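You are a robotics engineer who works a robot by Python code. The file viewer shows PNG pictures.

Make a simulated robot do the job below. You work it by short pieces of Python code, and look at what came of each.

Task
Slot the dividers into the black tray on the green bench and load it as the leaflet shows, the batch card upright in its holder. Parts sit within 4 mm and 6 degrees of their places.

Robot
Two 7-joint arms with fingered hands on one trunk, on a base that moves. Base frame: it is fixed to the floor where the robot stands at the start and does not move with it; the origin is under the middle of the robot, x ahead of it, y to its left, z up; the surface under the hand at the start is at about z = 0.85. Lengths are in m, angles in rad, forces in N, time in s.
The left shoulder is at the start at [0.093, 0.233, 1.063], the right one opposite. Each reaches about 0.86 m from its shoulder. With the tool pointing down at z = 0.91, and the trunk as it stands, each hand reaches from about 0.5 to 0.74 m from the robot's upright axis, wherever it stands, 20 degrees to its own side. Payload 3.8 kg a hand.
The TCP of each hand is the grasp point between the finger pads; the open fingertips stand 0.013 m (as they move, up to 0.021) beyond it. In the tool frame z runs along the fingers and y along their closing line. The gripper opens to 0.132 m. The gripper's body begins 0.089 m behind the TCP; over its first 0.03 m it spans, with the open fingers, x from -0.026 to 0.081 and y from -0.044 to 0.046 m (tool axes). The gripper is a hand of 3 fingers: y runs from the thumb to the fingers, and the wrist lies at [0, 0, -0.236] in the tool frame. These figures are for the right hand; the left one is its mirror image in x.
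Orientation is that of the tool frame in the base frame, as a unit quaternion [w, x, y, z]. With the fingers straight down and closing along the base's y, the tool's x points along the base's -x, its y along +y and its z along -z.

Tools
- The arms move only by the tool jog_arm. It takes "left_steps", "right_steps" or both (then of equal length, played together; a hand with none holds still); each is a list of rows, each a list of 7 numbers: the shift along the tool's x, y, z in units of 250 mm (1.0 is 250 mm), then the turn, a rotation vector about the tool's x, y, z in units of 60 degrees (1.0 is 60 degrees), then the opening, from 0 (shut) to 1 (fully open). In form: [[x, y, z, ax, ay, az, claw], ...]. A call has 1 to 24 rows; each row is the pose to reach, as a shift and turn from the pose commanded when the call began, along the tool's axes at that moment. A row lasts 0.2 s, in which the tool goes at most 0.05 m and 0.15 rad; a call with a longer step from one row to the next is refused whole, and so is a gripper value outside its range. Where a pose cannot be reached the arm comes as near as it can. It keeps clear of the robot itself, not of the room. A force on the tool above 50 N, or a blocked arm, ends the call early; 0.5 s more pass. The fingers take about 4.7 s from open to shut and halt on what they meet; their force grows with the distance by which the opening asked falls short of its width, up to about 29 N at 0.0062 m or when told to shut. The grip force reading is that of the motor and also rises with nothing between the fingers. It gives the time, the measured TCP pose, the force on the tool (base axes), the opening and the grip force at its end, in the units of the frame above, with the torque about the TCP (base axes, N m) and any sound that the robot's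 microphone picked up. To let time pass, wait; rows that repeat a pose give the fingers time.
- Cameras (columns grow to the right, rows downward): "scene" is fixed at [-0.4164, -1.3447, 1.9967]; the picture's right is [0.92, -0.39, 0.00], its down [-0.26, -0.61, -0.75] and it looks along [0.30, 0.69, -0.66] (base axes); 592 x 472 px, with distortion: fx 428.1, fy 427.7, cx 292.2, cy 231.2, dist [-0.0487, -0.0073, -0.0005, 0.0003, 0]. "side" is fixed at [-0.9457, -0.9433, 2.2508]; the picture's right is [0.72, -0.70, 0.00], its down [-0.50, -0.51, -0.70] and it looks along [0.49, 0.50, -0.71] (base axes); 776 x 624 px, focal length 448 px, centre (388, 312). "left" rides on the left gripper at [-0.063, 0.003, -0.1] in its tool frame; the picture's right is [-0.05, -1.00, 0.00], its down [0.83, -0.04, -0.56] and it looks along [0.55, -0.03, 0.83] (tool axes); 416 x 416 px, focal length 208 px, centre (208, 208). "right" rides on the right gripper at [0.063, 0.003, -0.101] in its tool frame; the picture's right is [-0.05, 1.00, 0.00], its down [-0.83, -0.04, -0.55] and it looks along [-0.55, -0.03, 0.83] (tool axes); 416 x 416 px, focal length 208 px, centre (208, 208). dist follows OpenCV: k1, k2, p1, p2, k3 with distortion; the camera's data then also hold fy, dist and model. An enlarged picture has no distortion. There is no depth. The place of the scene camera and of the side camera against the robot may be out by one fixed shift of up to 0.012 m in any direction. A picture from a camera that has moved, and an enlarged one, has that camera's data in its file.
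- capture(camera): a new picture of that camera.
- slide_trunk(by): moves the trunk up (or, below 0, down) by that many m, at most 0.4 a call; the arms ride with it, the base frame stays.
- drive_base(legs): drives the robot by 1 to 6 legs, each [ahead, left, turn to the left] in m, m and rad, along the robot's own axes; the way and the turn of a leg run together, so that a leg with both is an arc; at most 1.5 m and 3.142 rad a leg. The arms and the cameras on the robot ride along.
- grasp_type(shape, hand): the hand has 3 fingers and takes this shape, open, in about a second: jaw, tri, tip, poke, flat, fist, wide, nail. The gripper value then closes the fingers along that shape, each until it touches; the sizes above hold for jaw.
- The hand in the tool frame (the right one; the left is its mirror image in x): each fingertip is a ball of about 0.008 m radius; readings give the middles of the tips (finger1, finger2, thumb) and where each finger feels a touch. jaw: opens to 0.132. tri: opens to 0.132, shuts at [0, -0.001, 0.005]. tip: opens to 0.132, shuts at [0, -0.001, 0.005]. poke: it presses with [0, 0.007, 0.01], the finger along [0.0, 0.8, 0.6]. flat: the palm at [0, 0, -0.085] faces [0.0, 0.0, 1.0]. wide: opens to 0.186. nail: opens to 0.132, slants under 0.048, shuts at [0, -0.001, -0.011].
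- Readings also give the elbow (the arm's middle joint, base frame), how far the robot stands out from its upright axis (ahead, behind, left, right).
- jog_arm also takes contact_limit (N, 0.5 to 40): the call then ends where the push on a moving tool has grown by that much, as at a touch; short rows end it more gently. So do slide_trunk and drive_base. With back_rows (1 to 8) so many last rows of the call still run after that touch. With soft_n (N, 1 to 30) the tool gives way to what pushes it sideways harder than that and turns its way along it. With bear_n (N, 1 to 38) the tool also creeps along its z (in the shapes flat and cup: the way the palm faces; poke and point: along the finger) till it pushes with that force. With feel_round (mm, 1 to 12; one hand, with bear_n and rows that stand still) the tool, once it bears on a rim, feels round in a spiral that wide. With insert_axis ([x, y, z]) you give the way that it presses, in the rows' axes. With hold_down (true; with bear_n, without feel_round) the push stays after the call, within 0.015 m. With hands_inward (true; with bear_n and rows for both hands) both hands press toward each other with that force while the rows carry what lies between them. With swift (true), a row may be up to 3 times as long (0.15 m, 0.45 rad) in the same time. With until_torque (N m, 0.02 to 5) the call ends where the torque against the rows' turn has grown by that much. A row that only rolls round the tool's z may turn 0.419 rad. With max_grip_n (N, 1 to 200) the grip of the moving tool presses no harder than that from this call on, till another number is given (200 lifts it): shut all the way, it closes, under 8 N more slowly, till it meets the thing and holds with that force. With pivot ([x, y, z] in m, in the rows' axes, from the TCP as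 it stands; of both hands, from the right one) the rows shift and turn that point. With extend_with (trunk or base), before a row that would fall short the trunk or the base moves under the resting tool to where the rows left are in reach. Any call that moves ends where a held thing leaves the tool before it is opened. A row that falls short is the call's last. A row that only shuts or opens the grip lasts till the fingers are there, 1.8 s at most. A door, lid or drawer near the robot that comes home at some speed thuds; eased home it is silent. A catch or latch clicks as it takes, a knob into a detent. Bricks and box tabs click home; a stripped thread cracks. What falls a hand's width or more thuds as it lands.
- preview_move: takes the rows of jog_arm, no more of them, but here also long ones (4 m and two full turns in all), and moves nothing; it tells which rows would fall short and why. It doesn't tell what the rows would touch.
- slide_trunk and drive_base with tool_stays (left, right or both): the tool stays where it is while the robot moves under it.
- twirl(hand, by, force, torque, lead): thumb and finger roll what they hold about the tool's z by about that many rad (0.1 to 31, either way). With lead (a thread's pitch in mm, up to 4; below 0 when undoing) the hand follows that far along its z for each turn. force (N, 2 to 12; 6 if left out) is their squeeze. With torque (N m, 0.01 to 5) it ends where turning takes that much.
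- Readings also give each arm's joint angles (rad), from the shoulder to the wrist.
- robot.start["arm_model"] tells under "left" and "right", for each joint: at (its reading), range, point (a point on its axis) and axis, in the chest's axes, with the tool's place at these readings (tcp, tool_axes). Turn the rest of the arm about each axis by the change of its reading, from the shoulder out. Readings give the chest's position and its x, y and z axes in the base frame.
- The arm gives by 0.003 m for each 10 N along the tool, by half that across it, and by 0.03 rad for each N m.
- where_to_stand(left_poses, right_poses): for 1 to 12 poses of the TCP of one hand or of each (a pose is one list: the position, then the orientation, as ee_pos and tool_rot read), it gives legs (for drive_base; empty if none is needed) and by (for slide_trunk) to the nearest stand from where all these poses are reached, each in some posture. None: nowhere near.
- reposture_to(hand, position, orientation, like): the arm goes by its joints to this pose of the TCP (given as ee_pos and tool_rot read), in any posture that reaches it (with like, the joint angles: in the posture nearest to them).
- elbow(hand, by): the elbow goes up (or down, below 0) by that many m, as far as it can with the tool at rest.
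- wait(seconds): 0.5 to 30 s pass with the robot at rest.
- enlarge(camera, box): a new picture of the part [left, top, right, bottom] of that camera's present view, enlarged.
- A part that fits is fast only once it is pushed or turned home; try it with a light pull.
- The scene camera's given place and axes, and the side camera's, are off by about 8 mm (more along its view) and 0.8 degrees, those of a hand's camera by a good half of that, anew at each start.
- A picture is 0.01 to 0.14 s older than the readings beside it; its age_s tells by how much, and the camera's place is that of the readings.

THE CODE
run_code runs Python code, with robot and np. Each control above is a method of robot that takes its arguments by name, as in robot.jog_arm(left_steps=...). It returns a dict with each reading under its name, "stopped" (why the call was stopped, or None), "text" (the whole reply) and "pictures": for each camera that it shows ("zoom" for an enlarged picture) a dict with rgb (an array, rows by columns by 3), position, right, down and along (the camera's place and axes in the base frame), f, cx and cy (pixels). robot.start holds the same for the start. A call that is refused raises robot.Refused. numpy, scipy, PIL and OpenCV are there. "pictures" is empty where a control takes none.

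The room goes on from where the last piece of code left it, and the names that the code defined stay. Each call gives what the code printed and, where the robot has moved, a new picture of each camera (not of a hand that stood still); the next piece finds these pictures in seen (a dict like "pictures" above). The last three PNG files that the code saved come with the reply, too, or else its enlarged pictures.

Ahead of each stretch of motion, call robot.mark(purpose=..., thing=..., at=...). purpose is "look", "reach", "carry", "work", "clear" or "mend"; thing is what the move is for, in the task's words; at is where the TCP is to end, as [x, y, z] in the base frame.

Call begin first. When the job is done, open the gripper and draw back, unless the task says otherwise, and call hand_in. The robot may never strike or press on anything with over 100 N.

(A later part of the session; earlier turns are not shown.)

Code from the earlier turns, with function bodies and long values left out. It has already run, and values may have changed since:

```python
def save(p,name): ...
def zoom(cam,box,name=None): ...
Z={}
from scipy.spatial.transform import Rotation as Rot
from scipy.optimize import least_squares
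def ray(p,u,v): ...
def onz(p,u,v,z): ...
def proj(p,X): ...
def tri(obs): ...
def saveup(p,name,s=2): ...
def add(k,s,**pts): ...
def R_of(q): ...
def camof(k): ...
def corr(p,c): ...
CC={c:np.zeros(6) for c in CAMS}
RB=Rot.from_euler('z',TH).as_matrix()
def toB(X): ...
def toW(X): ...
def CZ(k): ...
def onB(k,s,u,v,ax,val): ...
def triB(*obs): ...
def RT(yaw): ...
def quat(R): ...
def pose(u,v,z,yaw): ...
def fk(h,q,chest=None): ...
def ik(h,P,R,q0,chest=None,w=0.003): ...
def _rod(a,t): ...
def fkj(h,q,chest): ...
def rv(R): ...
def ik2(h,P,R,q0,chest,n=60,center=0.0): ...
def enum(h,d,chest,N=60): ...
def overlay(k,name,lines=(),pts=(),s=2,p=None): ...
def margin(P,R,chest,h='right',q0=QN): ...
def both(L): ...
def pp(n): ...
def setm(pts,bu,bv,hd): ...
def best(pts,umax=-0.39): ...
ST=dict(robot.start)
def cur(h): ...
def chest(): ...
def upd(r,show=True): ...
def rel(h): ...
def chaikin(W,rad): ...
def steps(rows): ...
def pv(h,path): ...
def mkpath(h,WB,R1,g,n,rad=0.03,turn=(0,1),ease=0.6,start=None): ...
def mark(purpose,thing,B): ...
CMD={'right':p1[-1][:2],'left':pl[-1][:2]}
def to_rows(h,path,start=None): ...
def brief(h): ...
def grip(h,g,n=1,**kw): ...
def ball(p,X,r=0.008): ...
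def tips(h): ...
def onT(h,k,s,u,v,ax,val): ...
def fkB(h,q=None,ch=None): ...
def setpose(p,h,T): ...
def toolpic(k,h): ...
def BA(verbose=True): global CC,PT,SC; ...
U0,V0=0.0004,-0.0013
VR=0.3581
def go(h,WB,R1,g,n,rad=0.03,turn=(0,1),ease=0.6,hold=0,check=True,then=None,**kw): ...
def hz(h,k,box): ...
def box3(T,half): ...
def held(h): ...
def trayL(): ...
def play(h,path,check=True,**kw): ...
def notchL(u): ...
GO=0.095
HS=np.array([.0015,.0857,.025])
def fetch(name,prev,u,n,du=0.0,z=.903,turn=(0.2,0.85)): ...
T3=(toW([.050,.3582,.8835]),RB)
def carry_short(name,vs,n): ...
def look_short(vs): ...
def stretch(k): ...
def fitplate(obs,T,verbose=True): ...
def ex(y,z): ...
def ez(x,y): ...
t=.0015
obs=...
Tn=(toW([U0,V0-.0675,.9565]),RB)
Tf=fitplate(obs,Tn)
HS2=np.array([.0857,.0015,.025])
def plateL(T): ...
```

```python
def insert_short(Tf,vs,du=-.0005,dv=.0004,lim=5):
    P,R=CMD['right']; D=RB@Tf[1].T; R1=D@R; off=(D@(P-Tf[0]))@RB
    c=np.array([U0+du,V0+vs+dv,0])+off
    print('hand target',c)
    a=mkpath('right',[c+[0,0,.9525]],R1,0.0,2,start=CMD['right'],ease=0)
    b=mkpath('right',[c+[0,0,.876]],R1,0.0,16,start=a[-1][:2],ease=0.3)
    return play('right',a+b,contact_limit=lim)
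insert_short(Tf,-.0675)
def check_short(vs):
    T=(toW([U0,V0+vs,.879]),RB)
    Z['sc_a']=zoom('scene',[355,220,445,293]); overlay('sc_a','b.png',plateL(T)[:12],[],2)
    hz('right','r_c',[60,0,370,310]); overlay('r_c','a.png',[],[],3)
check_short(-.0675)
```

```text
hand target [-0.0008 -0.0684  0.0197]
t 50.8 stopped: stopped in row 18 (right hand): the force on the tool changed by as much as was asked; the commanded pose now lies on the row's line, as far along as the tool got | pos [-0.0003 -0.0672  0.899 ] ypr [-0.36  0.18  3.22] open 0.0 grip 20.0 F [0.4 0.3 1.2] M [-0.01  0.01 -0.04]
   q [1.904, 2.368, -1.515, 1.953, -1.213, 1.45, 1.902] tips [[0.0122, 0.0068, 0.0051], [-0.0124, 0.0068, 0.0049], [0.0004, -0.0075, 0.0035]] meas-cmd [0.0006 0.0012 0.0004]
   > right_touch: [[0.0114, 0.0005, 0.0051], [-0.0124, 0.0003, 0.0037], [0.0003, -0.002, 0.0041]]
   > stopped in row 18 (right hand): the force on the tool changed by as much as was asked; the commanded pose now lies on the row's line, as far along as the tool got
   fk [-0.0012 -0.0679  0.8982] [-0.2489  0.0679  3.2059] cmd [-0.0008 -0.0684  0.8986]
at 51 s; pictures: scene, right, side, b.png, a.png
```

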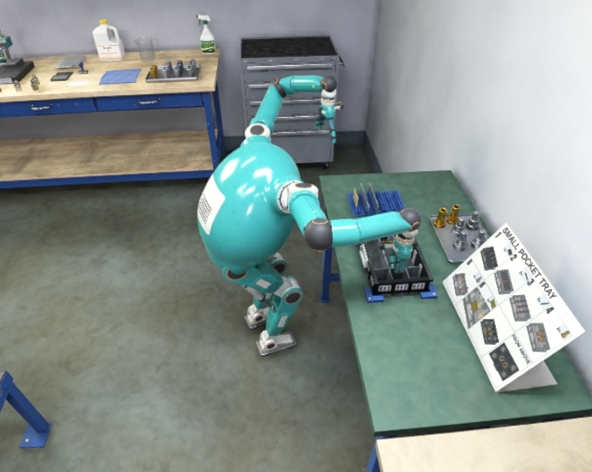

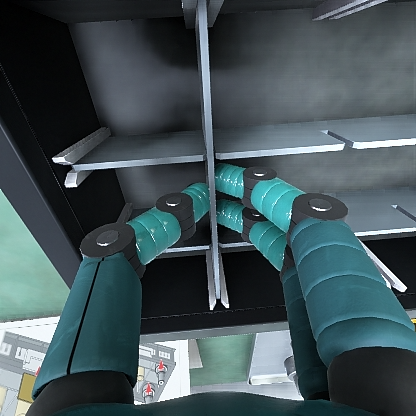

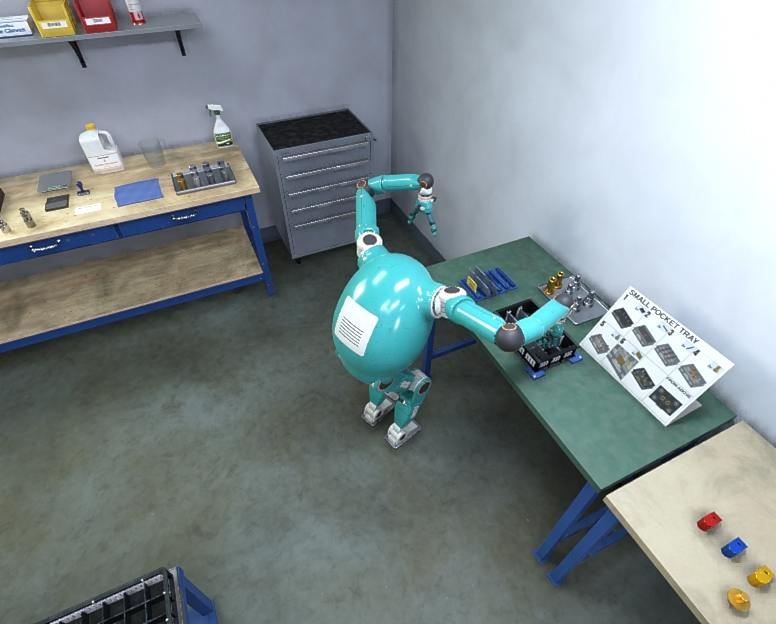

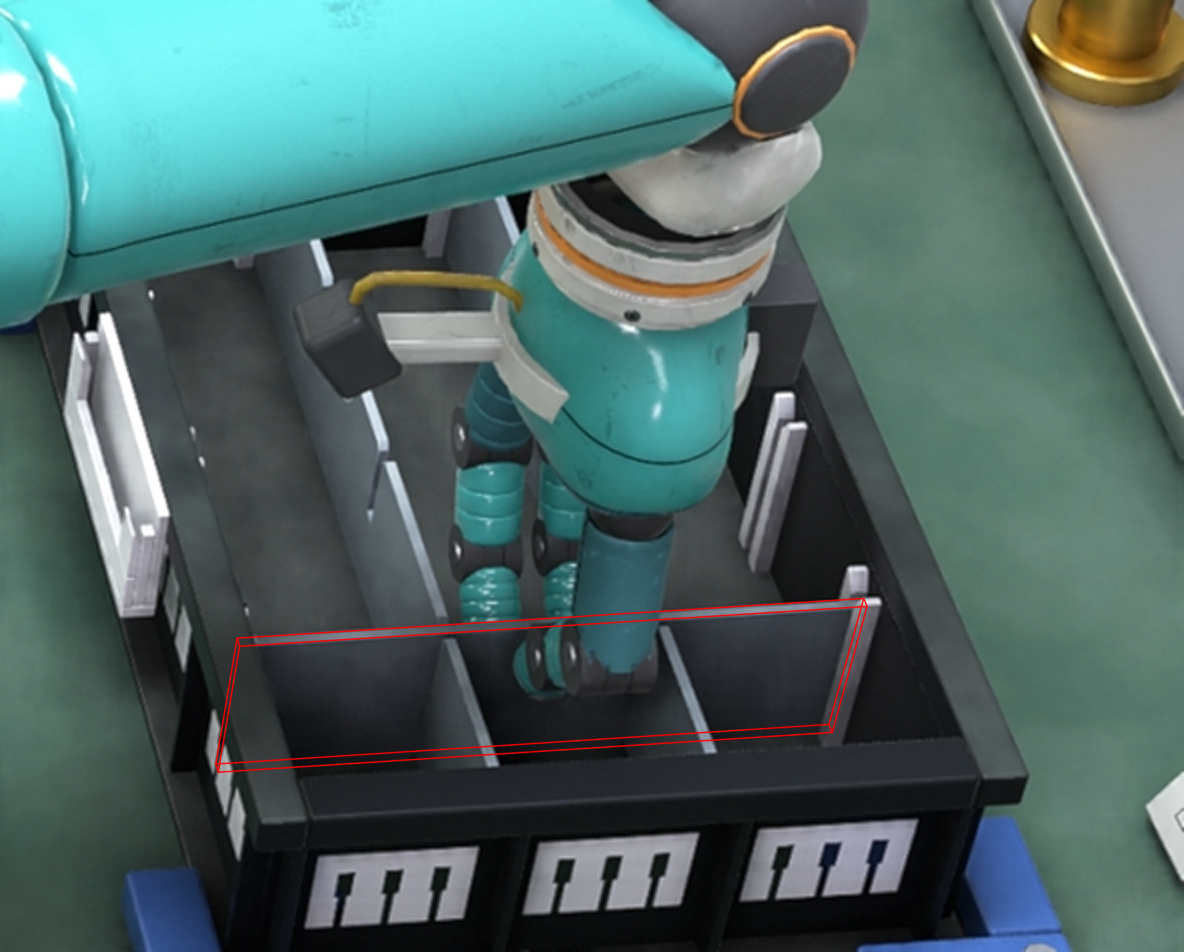

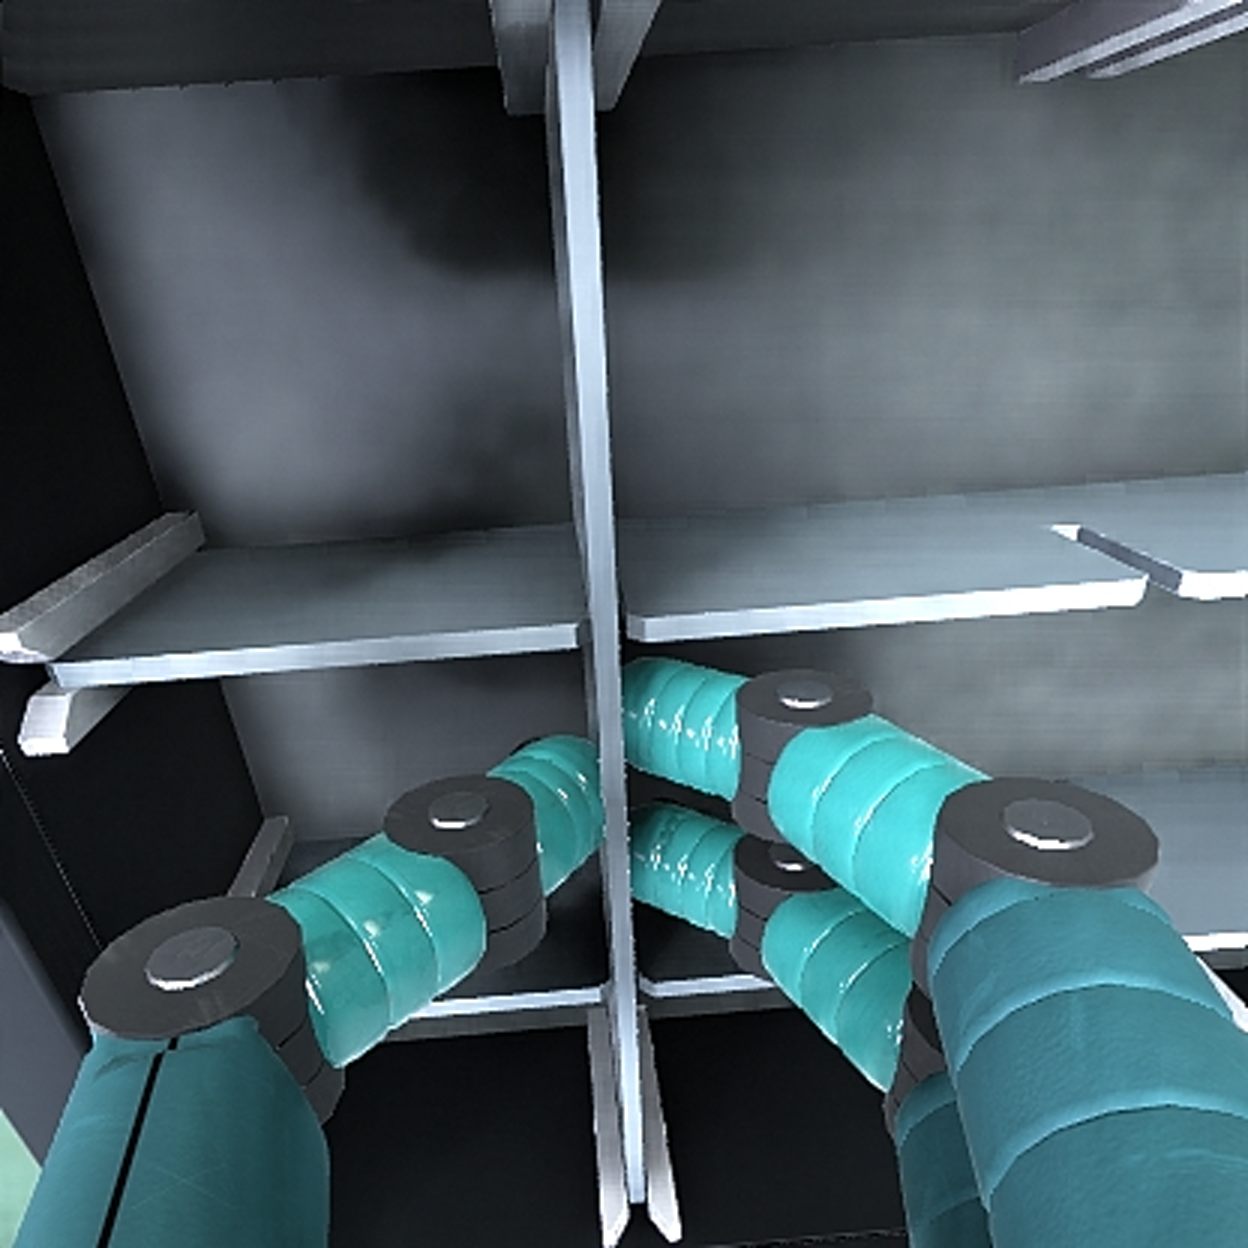

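```python
fetch('second short divider','first short divider',.0129,20,turn=(.18,.88))
T2=(toW([.0121,.3585,.8835]),RB)
hz('right','r_c',[100,0,416,316]); overlay('r_c','a.png',box3(T2,HS),[],3)
```

```text
t 51.9 stopped: None | pos [-0.0003 -0.0672  0.8986] ypr [-0.36  0.18  3.22] open 0.0129 grip 0.0 F [ 0.3 -0.1  0.3] M [ 0.02 -0.    0.  ]
   q [1.904, 2.368, -1.515, 1.953, -1.213, 1.45, 1.902] tips [[0.012, 0.0136, 0.0048], [-0.0127, 0.0138, 0.0042], [-0.0001, -0.0152, 0.0041]] meas-cmd [ 0.0006  0.0012 -0.    ]
   > left_mean force: [0.07, 0.11, -0.12]
   > right_mean force: [0.1, 0.11, 0.95]
t 56.3 stopped: None | pos [0.0123 0.3579 0.9228] ypr [89.88  0.07 -0.09] open 0.013 grip 0.0 F [ 0.8  0.8 -0.6] M [-0.01 -0.03 -0.01]
   q [2.072, 1.187, -1.201, 1.969, -1.323, 1.665, 1.607] tips [[0.012, 0.0136, 0.0048], [-0.0127, 0.0138, 0.0042], [-0.0001, -0.0152, 0.0041]] meas-cmd [-0.0006 -0.0002  0.0008]
   fk [0.0113 0.3587 0.9217] [89.9266  0.1556 -0.0003] cmd [0.0129 0.3581 0.922 ]
at 56 s; pictures: scene, right, side, a.png
```

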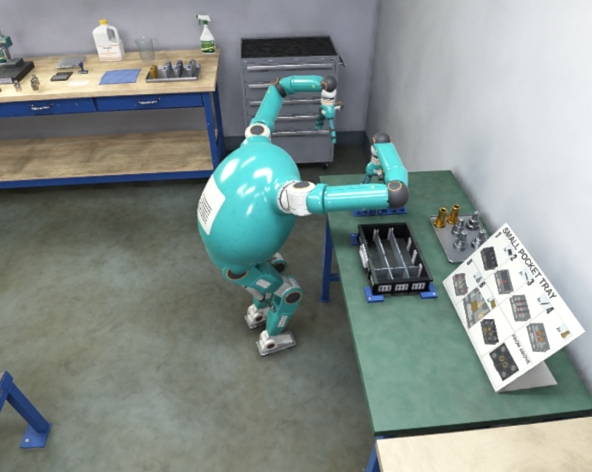

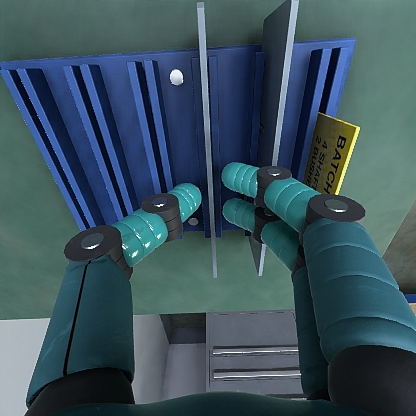

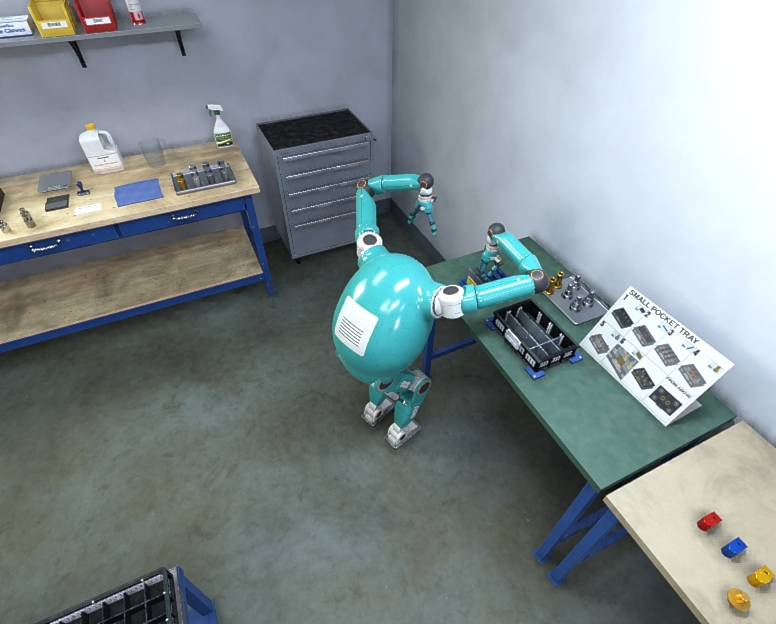

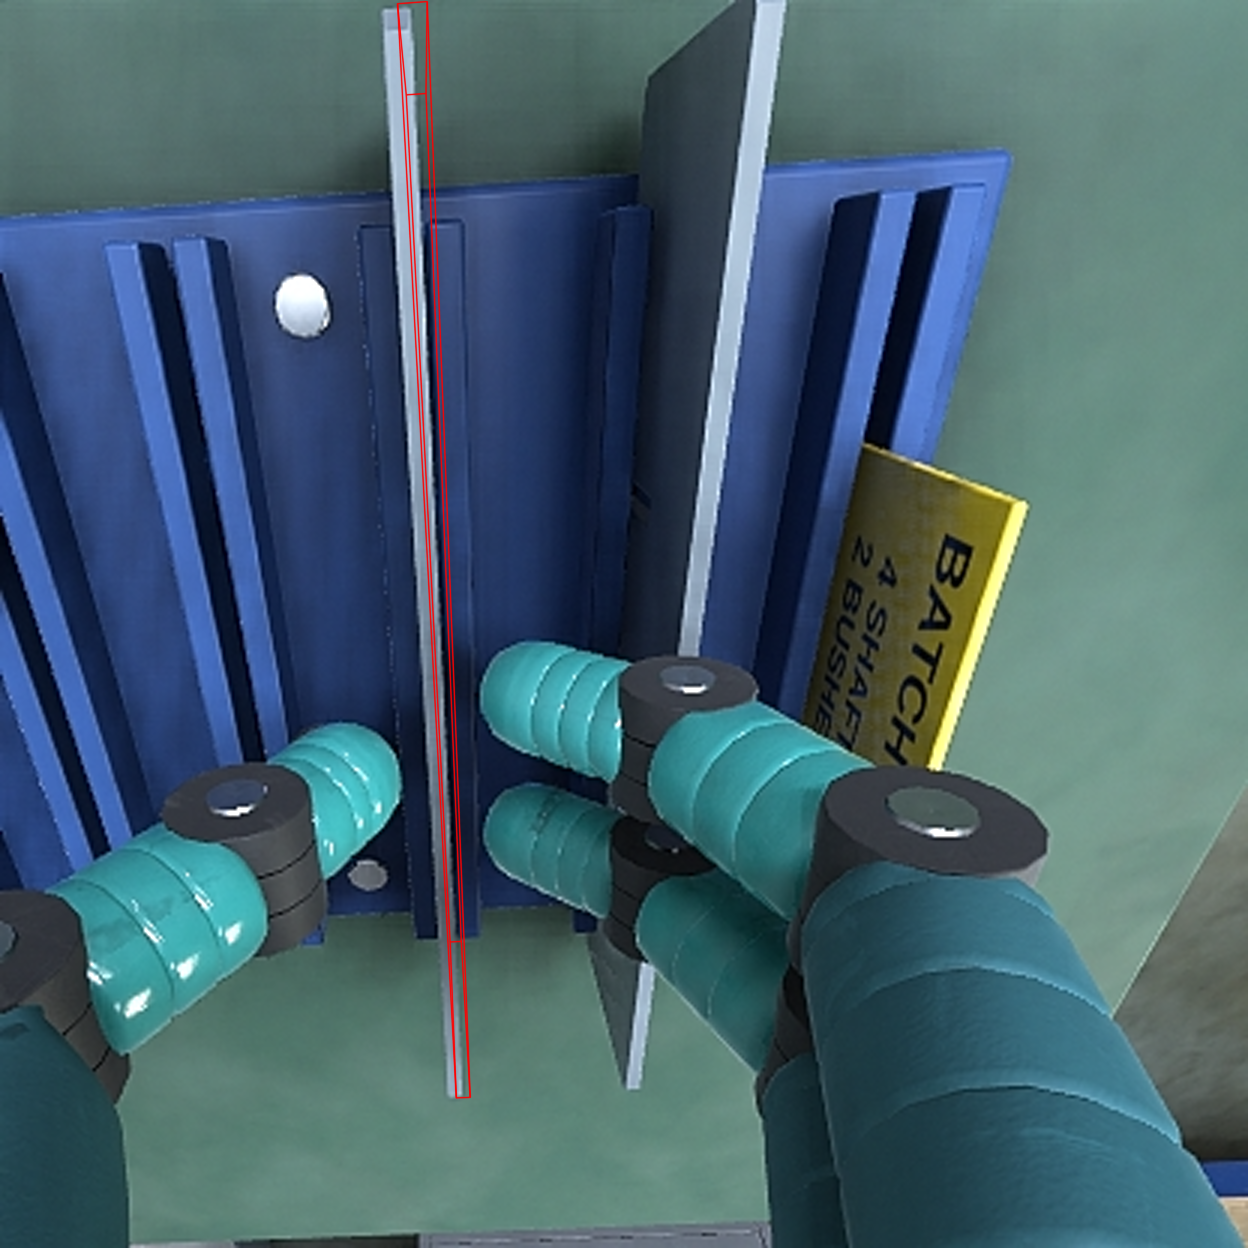

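```python
print('ends',onB('r_c',3,396,9,2,.9065),onB('r_c',3,454,1096,2,.9082))
go('right',[[.0137,VR,.912],[.0137,VR,.903]],RT(90),GO,3,rad=0.005,then=0.0)
assert ST['right_finger_force']>15
RS=RB@Rot.from_euler('x',3,degrees=True).as_matrix()@RB.T@RT(0)
def carry_short(name,vs,n):
    c=toB(CMD['right'][0])
    mark('carry',name,[U0,V0+vs,.898])
    go('right',[[c[0],c[1],.989],[-.0008,V0+vs+.0004,.989],[-.0008,V0+vs+.0004,.976]],RS,0.0,n,rad=[(0.022,0.03),(0.04,0.012)],turn=(.29,.95),hold=1)
carry_short('second short divider',0,21); look_short(0)
stretch('r_c'); overlay('r_c','a.png',trayL()+notchL(.029)+notchL(-.029),[],3); overlay('sc_a','b.png',[],[],2)
```

```text
ends [0.0138 0.2728 0.9065] [0.0141 0.4439 0.9082]
t 58.6 stopped: None | pos [0.0138 0.3582 0.9022] ypr [89.88  0.16 -0.03] open 0.0009 grip 19.8 F [-1.   0.6  0.5] M [-0.02  0.06 -0.01]
   q [2.035, 1.185, -1.215, 1.981, -1.36, 1.635, 1.607] tips [[0.0126, 0.0059, 0.0045], [-0.0116, 0.0059, 0.0041], [-0.0005, -0.0084, 0.0028]] meas-cmd [ 0.0001  0.0001 -0.0008]
   > right_touch: [[0.0118, 0.0011, 0.005], [-0.0121, 0.0016, 0.005], [0.0004, -0.0021, 0.0026]]
   fk [0.013  0.3579 0.9023] [89.8446  0.1872 -0.0463] cmd [0.0137 0.3581 0.903 ]
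t 63.3 stopped: None | pos [-0.0009  0.0001  0.9736] ypr [ 0.01 -0.21  2.94] open 0.0008 grip 20.1 F [-0.6 -0.5  0.3] M [0.02 0.02 0.01]
   q [1.997, 2.269, -1.269, 2.007, -1.14, 1.696, 2.155] tips [[0.0126, 0.0059, 0.0045], [-0.0116, 0.0059, 0.0041], [-0.0005, -0.0084, 0.0028]] meas-cmd [-0.0001  0.001  -0.0024]
   > right_touch: [[0.0113, 0.0003, 0.0054], [-0.0119, 0.0014, 0.0034], [0.001, -0.0027, 0.0032]]
   fk [-0.0003 -0.0003  0.9745] [-0.0007 -0.1213  2.8774] cmd [-0.0008 -0.0009  0.976 ]
at 63 s; pictures: scene, right, side, a.png, b.png
```

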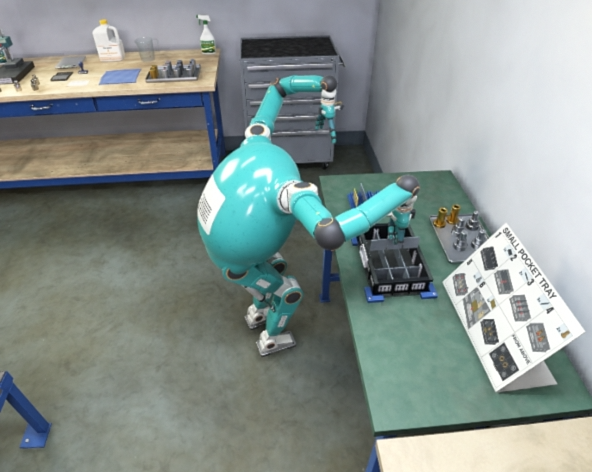

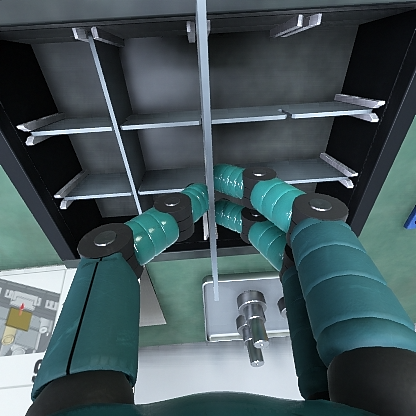

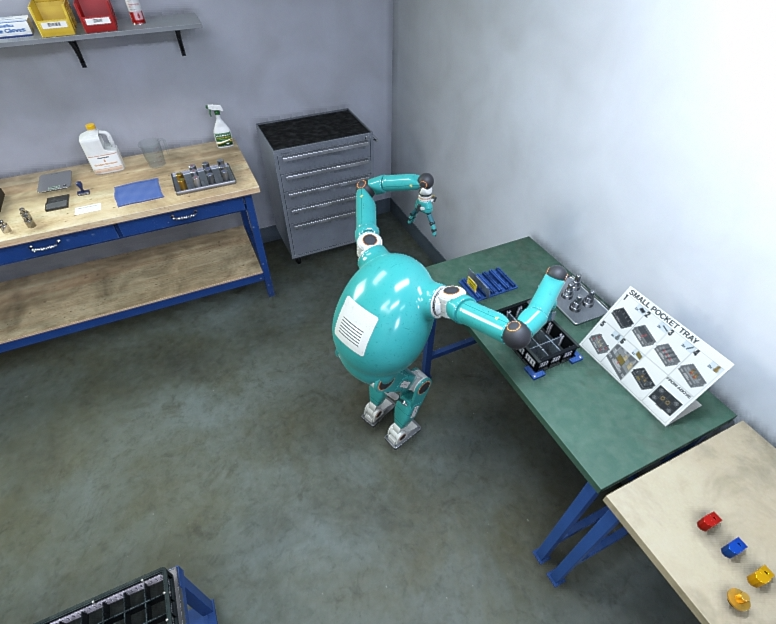

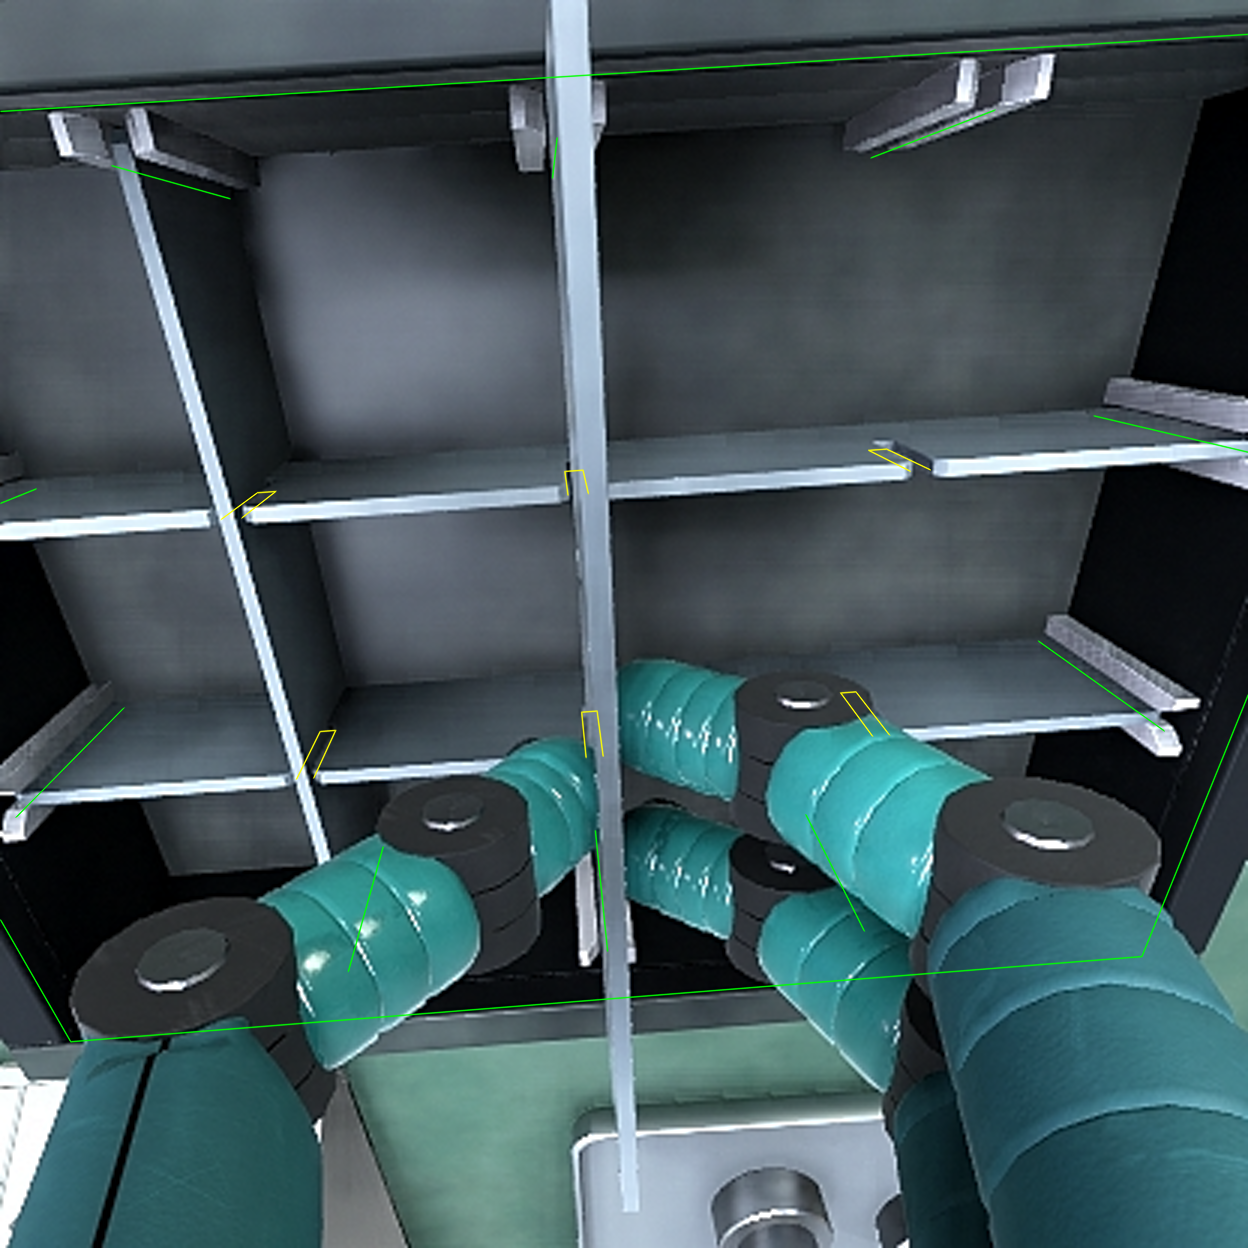

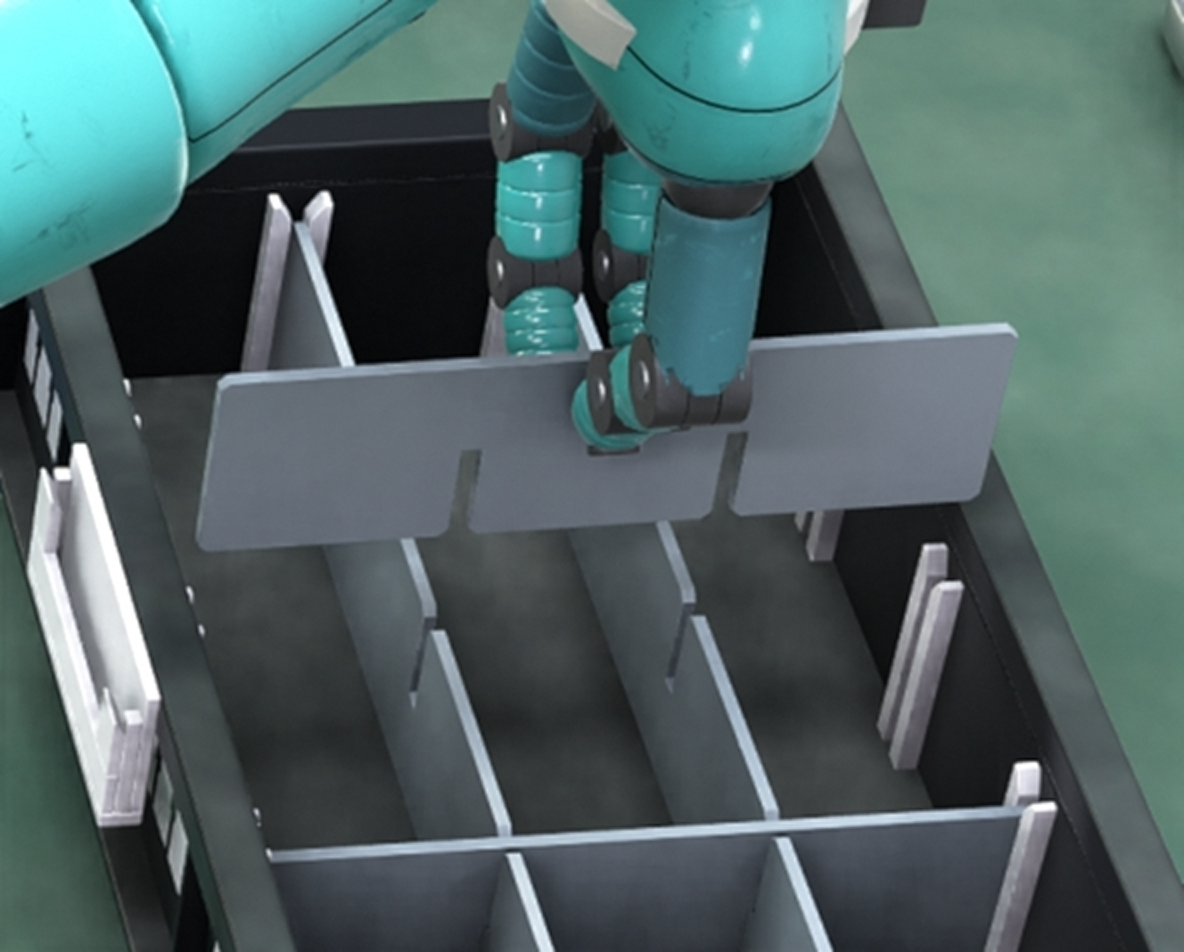

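```python
obs=[('r_c',3,[(551,150),(565,400),(582,650),(605,1000)],*ex(-t,-.025)),('r_c',3,[(588,30),(605,400),(638,1205)],*ex(t,.025)),
('r_c',3,[(630,1211)],[.0842,0,.025],[.0842,1,.025]),
('sc_a',2,[(300,545),(620,524),(900,506)],*ex(-t,-.025)),('sc_a',2,[(300,369),(900,329)],*ex(t,.025)),('sc_a',2,[(1000,410)],*ez(.0857,-t)),('sc_a',2,[(207,460)],*ez(-.0857,t)),('sc_a',2,[(463,490)],*ez(-.029,-t)),('sc_a',2,[(729,470)],*ez(.029,-t))]
Tf=fitplate(obs,(toW([U0,V0,.9565]),RB))
overlay('sc_a','c.png',plateL(Tf)+notchL(.029)+notchL(-.029),[],2)
print(onB('sc_a',2,430,602,2,.9035),onB('sc_a',2,687,590,2,.9035),onB('sc_a',2,437,632,2,.9035),onB('sc_a',2,698,618,2,.9035))
```

```text
d mm [ 0.6155 -0.364   0.633 ] deg [ 0.0671 -0.7903 -0.246 ] res [ 0.05 -0.19  0.02  0.28 -0.09  0.08  0.19 -0.44  0.07 -0.09 -0.31 -0.09 -0.12 -0.5   0.21  0.39  0.13]
[-0.0279  0.0049  0.9035] [0.0296 0.0037 0.9035] [-0.0286 -0.0045  0.9035] [ 0.0297 -0.0052  0.9035]
at 63 s; pictures: c.png
```

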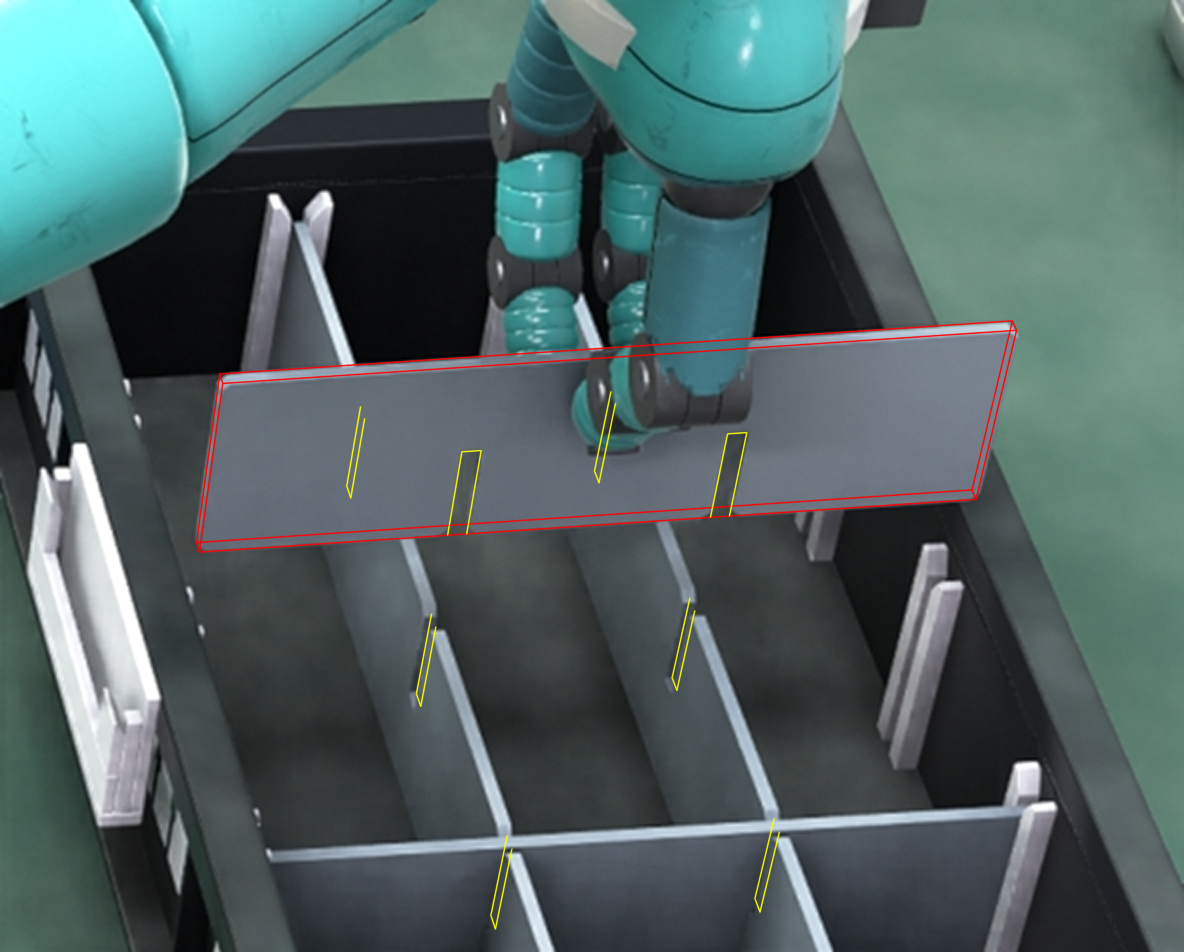

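```python
insert_short(Tf,0,du=-.0001,dv=.0005); check_short(0)
```

```text
hand target [-0.0013 -0.      0.0189]
t 67.8 stopped: stopped in row 18 (right hand): the force on the tool changed by as much as was asked; the commanded pose now lies on the row's line, as far along as the tool got | pos [-0.0011  0.0018  0.8973] ypr [0.45 0.71 2.78] open 0.0008 grip 20.2 F [-0.2 -0.2  0. ] M [ 0.02 -0.03 -0.02]
   q [1.93, 2.279, -1.463, 2.096, -1.225, 1.456, 2.135] tips [[0.0126, 0.0059, 0.0045], [-0.0117, 0.006, 0.0053], [-0.0005, -0.0084, 0.0028]] meas-cmd [0.0002 0.0018 0.0001]
   > right_touch: [[0.013, 0.0012, 0.0047], [-0.0114, 0.0011, 0.0034], [0.0, -0.0022, 0.0032]]
   > stopped in row 18 (right hand): the force on the tool changed by as much as was asked; the commanded pose now lies on the row's line, as far along as the tool got
   fk [-0.0013  0.0008  0.8971] [0.4119 0.765  2.9024] cmd [-0.0013 -0.      0.8972]
at 68 s; pictures: scene, right, side, b.png, a.png
```

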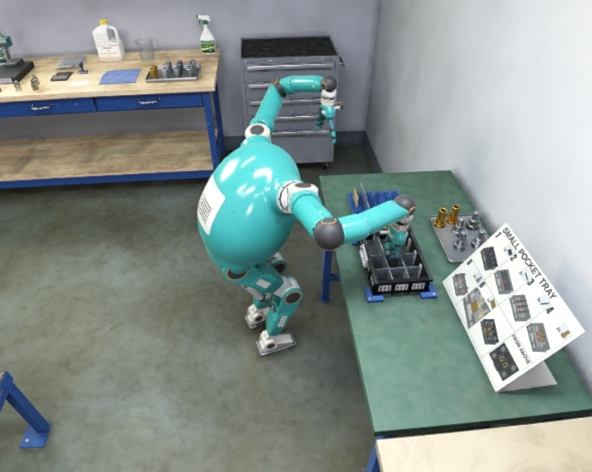

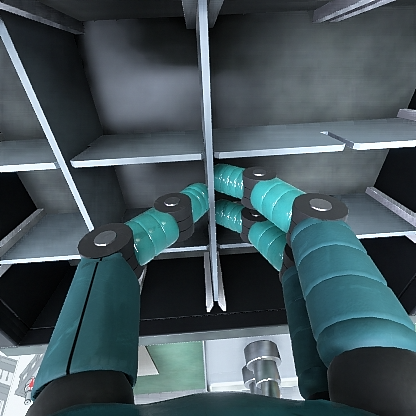

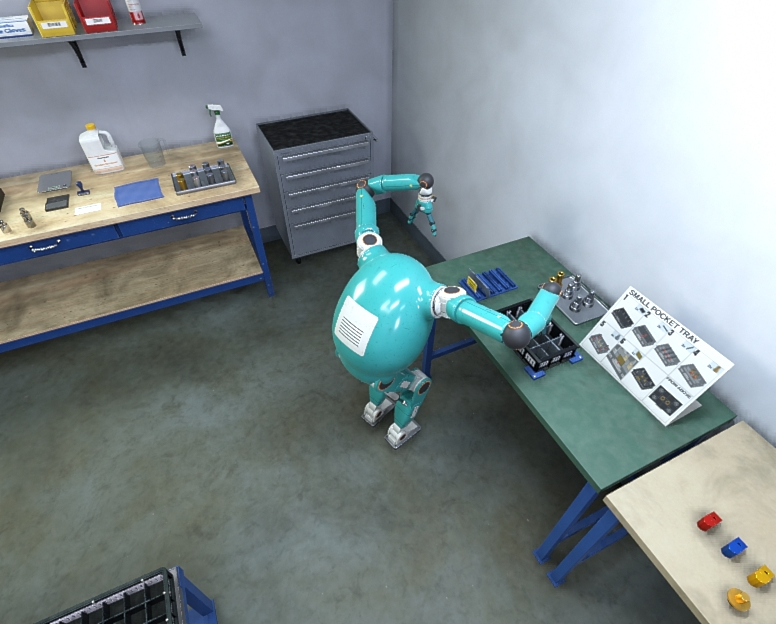

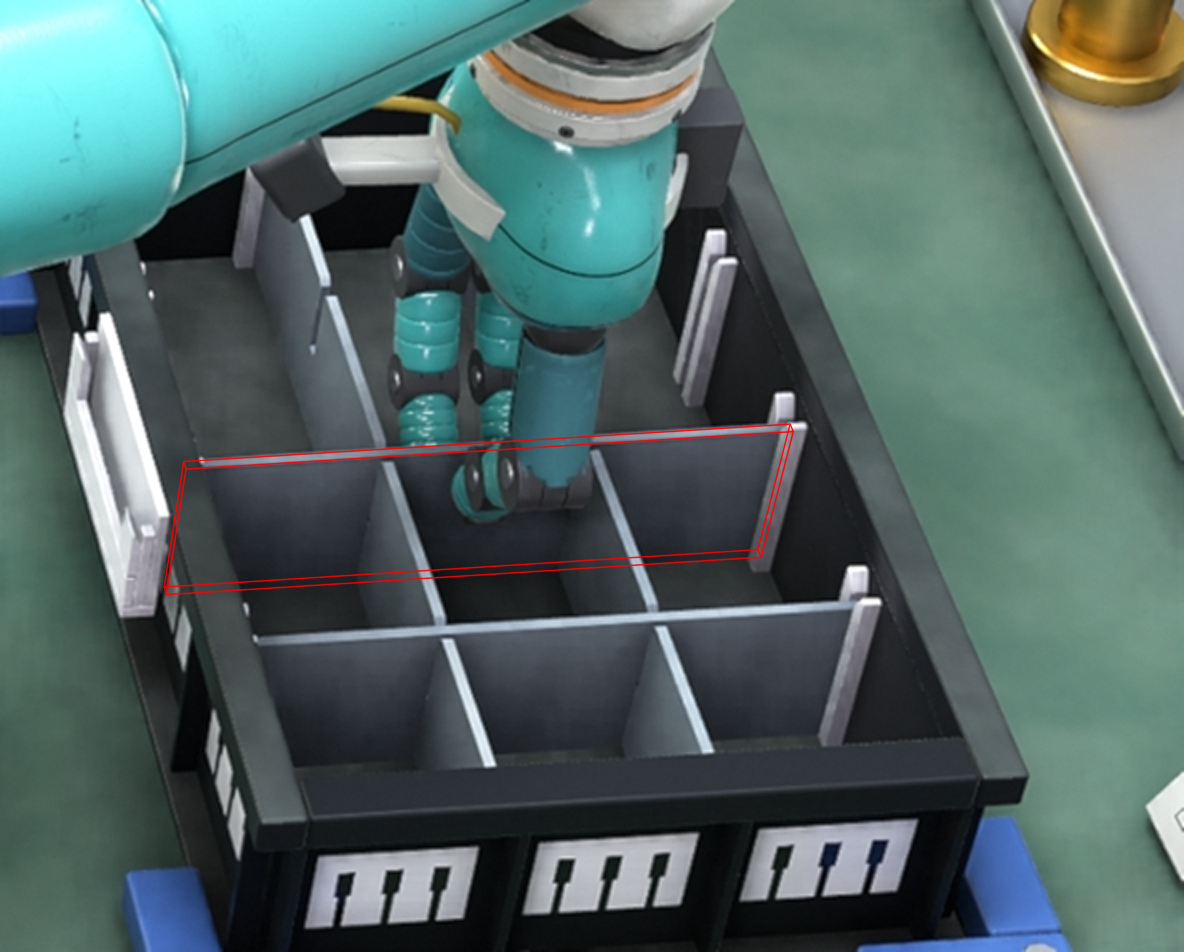

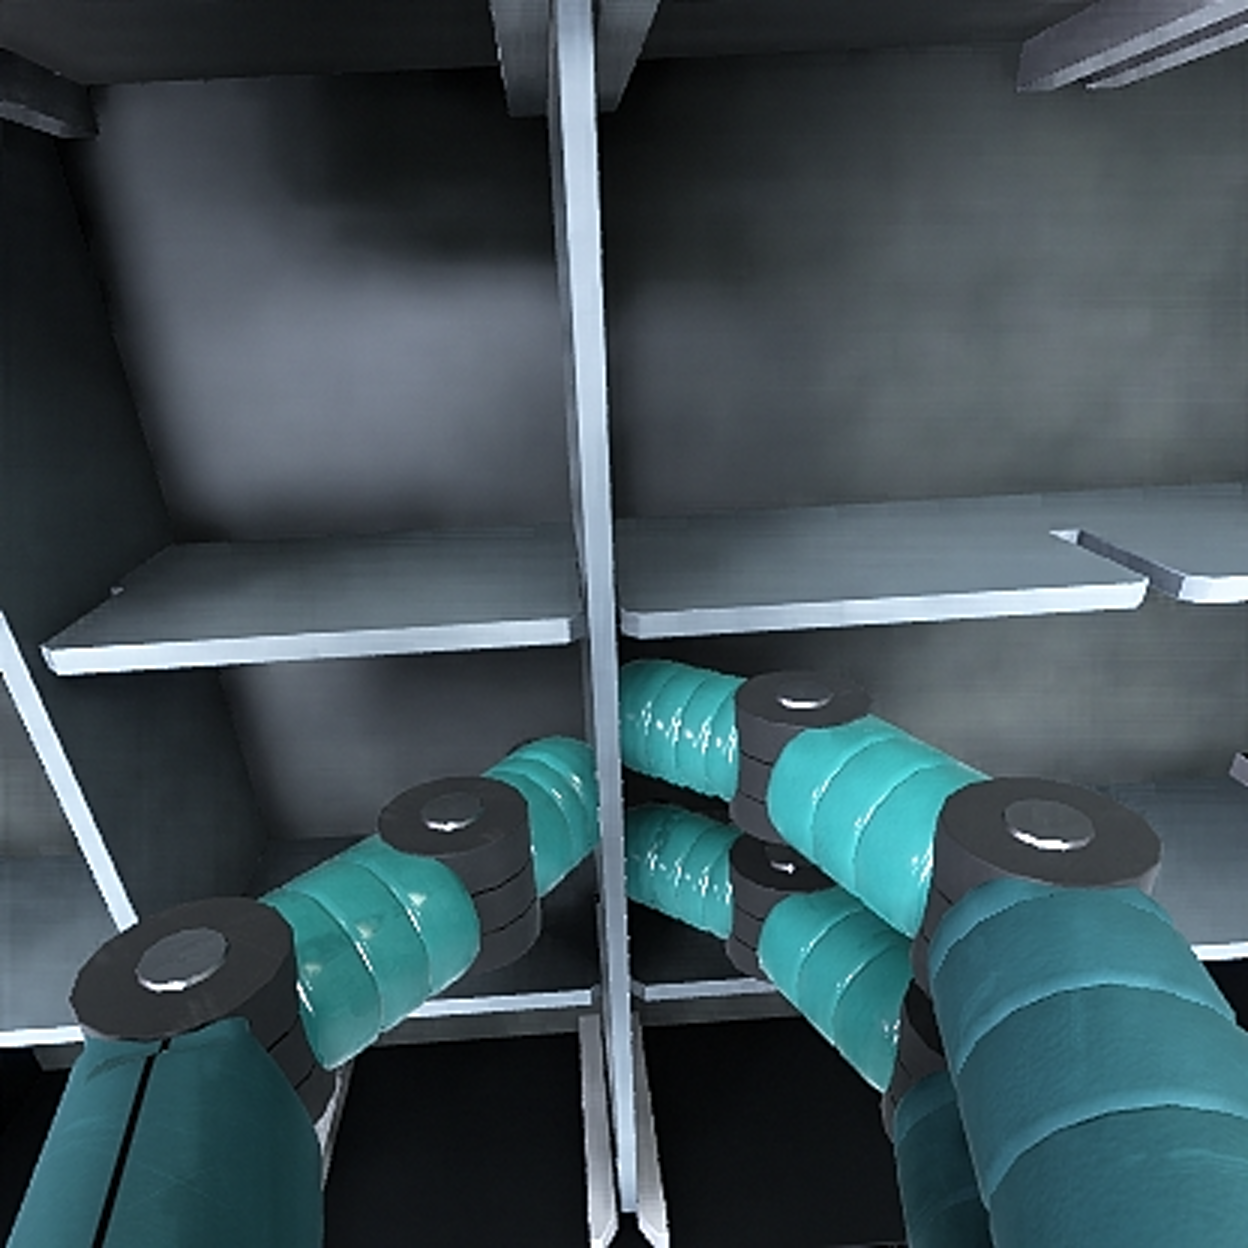

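```python
fetch('third short divider','second short divider',-.0225,19,turn=(.19,.92))
T1_=(toW([-.0261,.3585,.8835]),RB); TC=(toW([-.0641,.3585,.8865]),RB); HC=np.array([.001,.035,.028])
hz('right','r_c',[100,0,416,316]); overlay('r_c','a.png',box3(T1_,HS)+box3(TC,HC),[],3)
```

```text
t 69.2 stopped: None | pos [-0.0011  0.0019  0.8971] ypr [0.45 0.71 2.78] open 0.0135 grip 0.1 F [-0.2  0.  -0.1] M [-0.    0.01  0.  ]
   q [1.93, 2.279, -1.463, 2.096, -1.225, 1.456, 2.133] tips [[0.0119, 0.0146, 0.0044], [-0.0123, 0.0141, 0.0048], [0.0008, -0.0154, 0.0034]] meas-cmd [ 0.0001  0.0019 -0.0001]
   > left_mean force: [0.16, -0.14, 0.04]
   > right_mean force: [0.07, -0.13, 0.4]
t 73.5 stopped: None | pos [-0.0226  0.3578  0.9227] ypr [90.04  0.19  0.13] open 0.0138 grip 0.0 F [-0.3  0.3  0.7] M [0.03 0.03 0.01]
   q [2.091, 1.197, -1.201, 2.084, -1.295, 1.641, 1.714] tips [[0.0119, 0.0146, 0.0044], [-0.0123, 0.0141, 0.0048], [0.0008, -0.0154, 0.0034]] meas-cmd [-0.0001 -0.0003  0.0007]
   fk [-0.0227  0.3581  0.9226] [90.0026  0.0658  0.1371] cmd [-0.0225  0.3581  0.922 ]
at 73 s; pictures: scene, right, side, a.png
```

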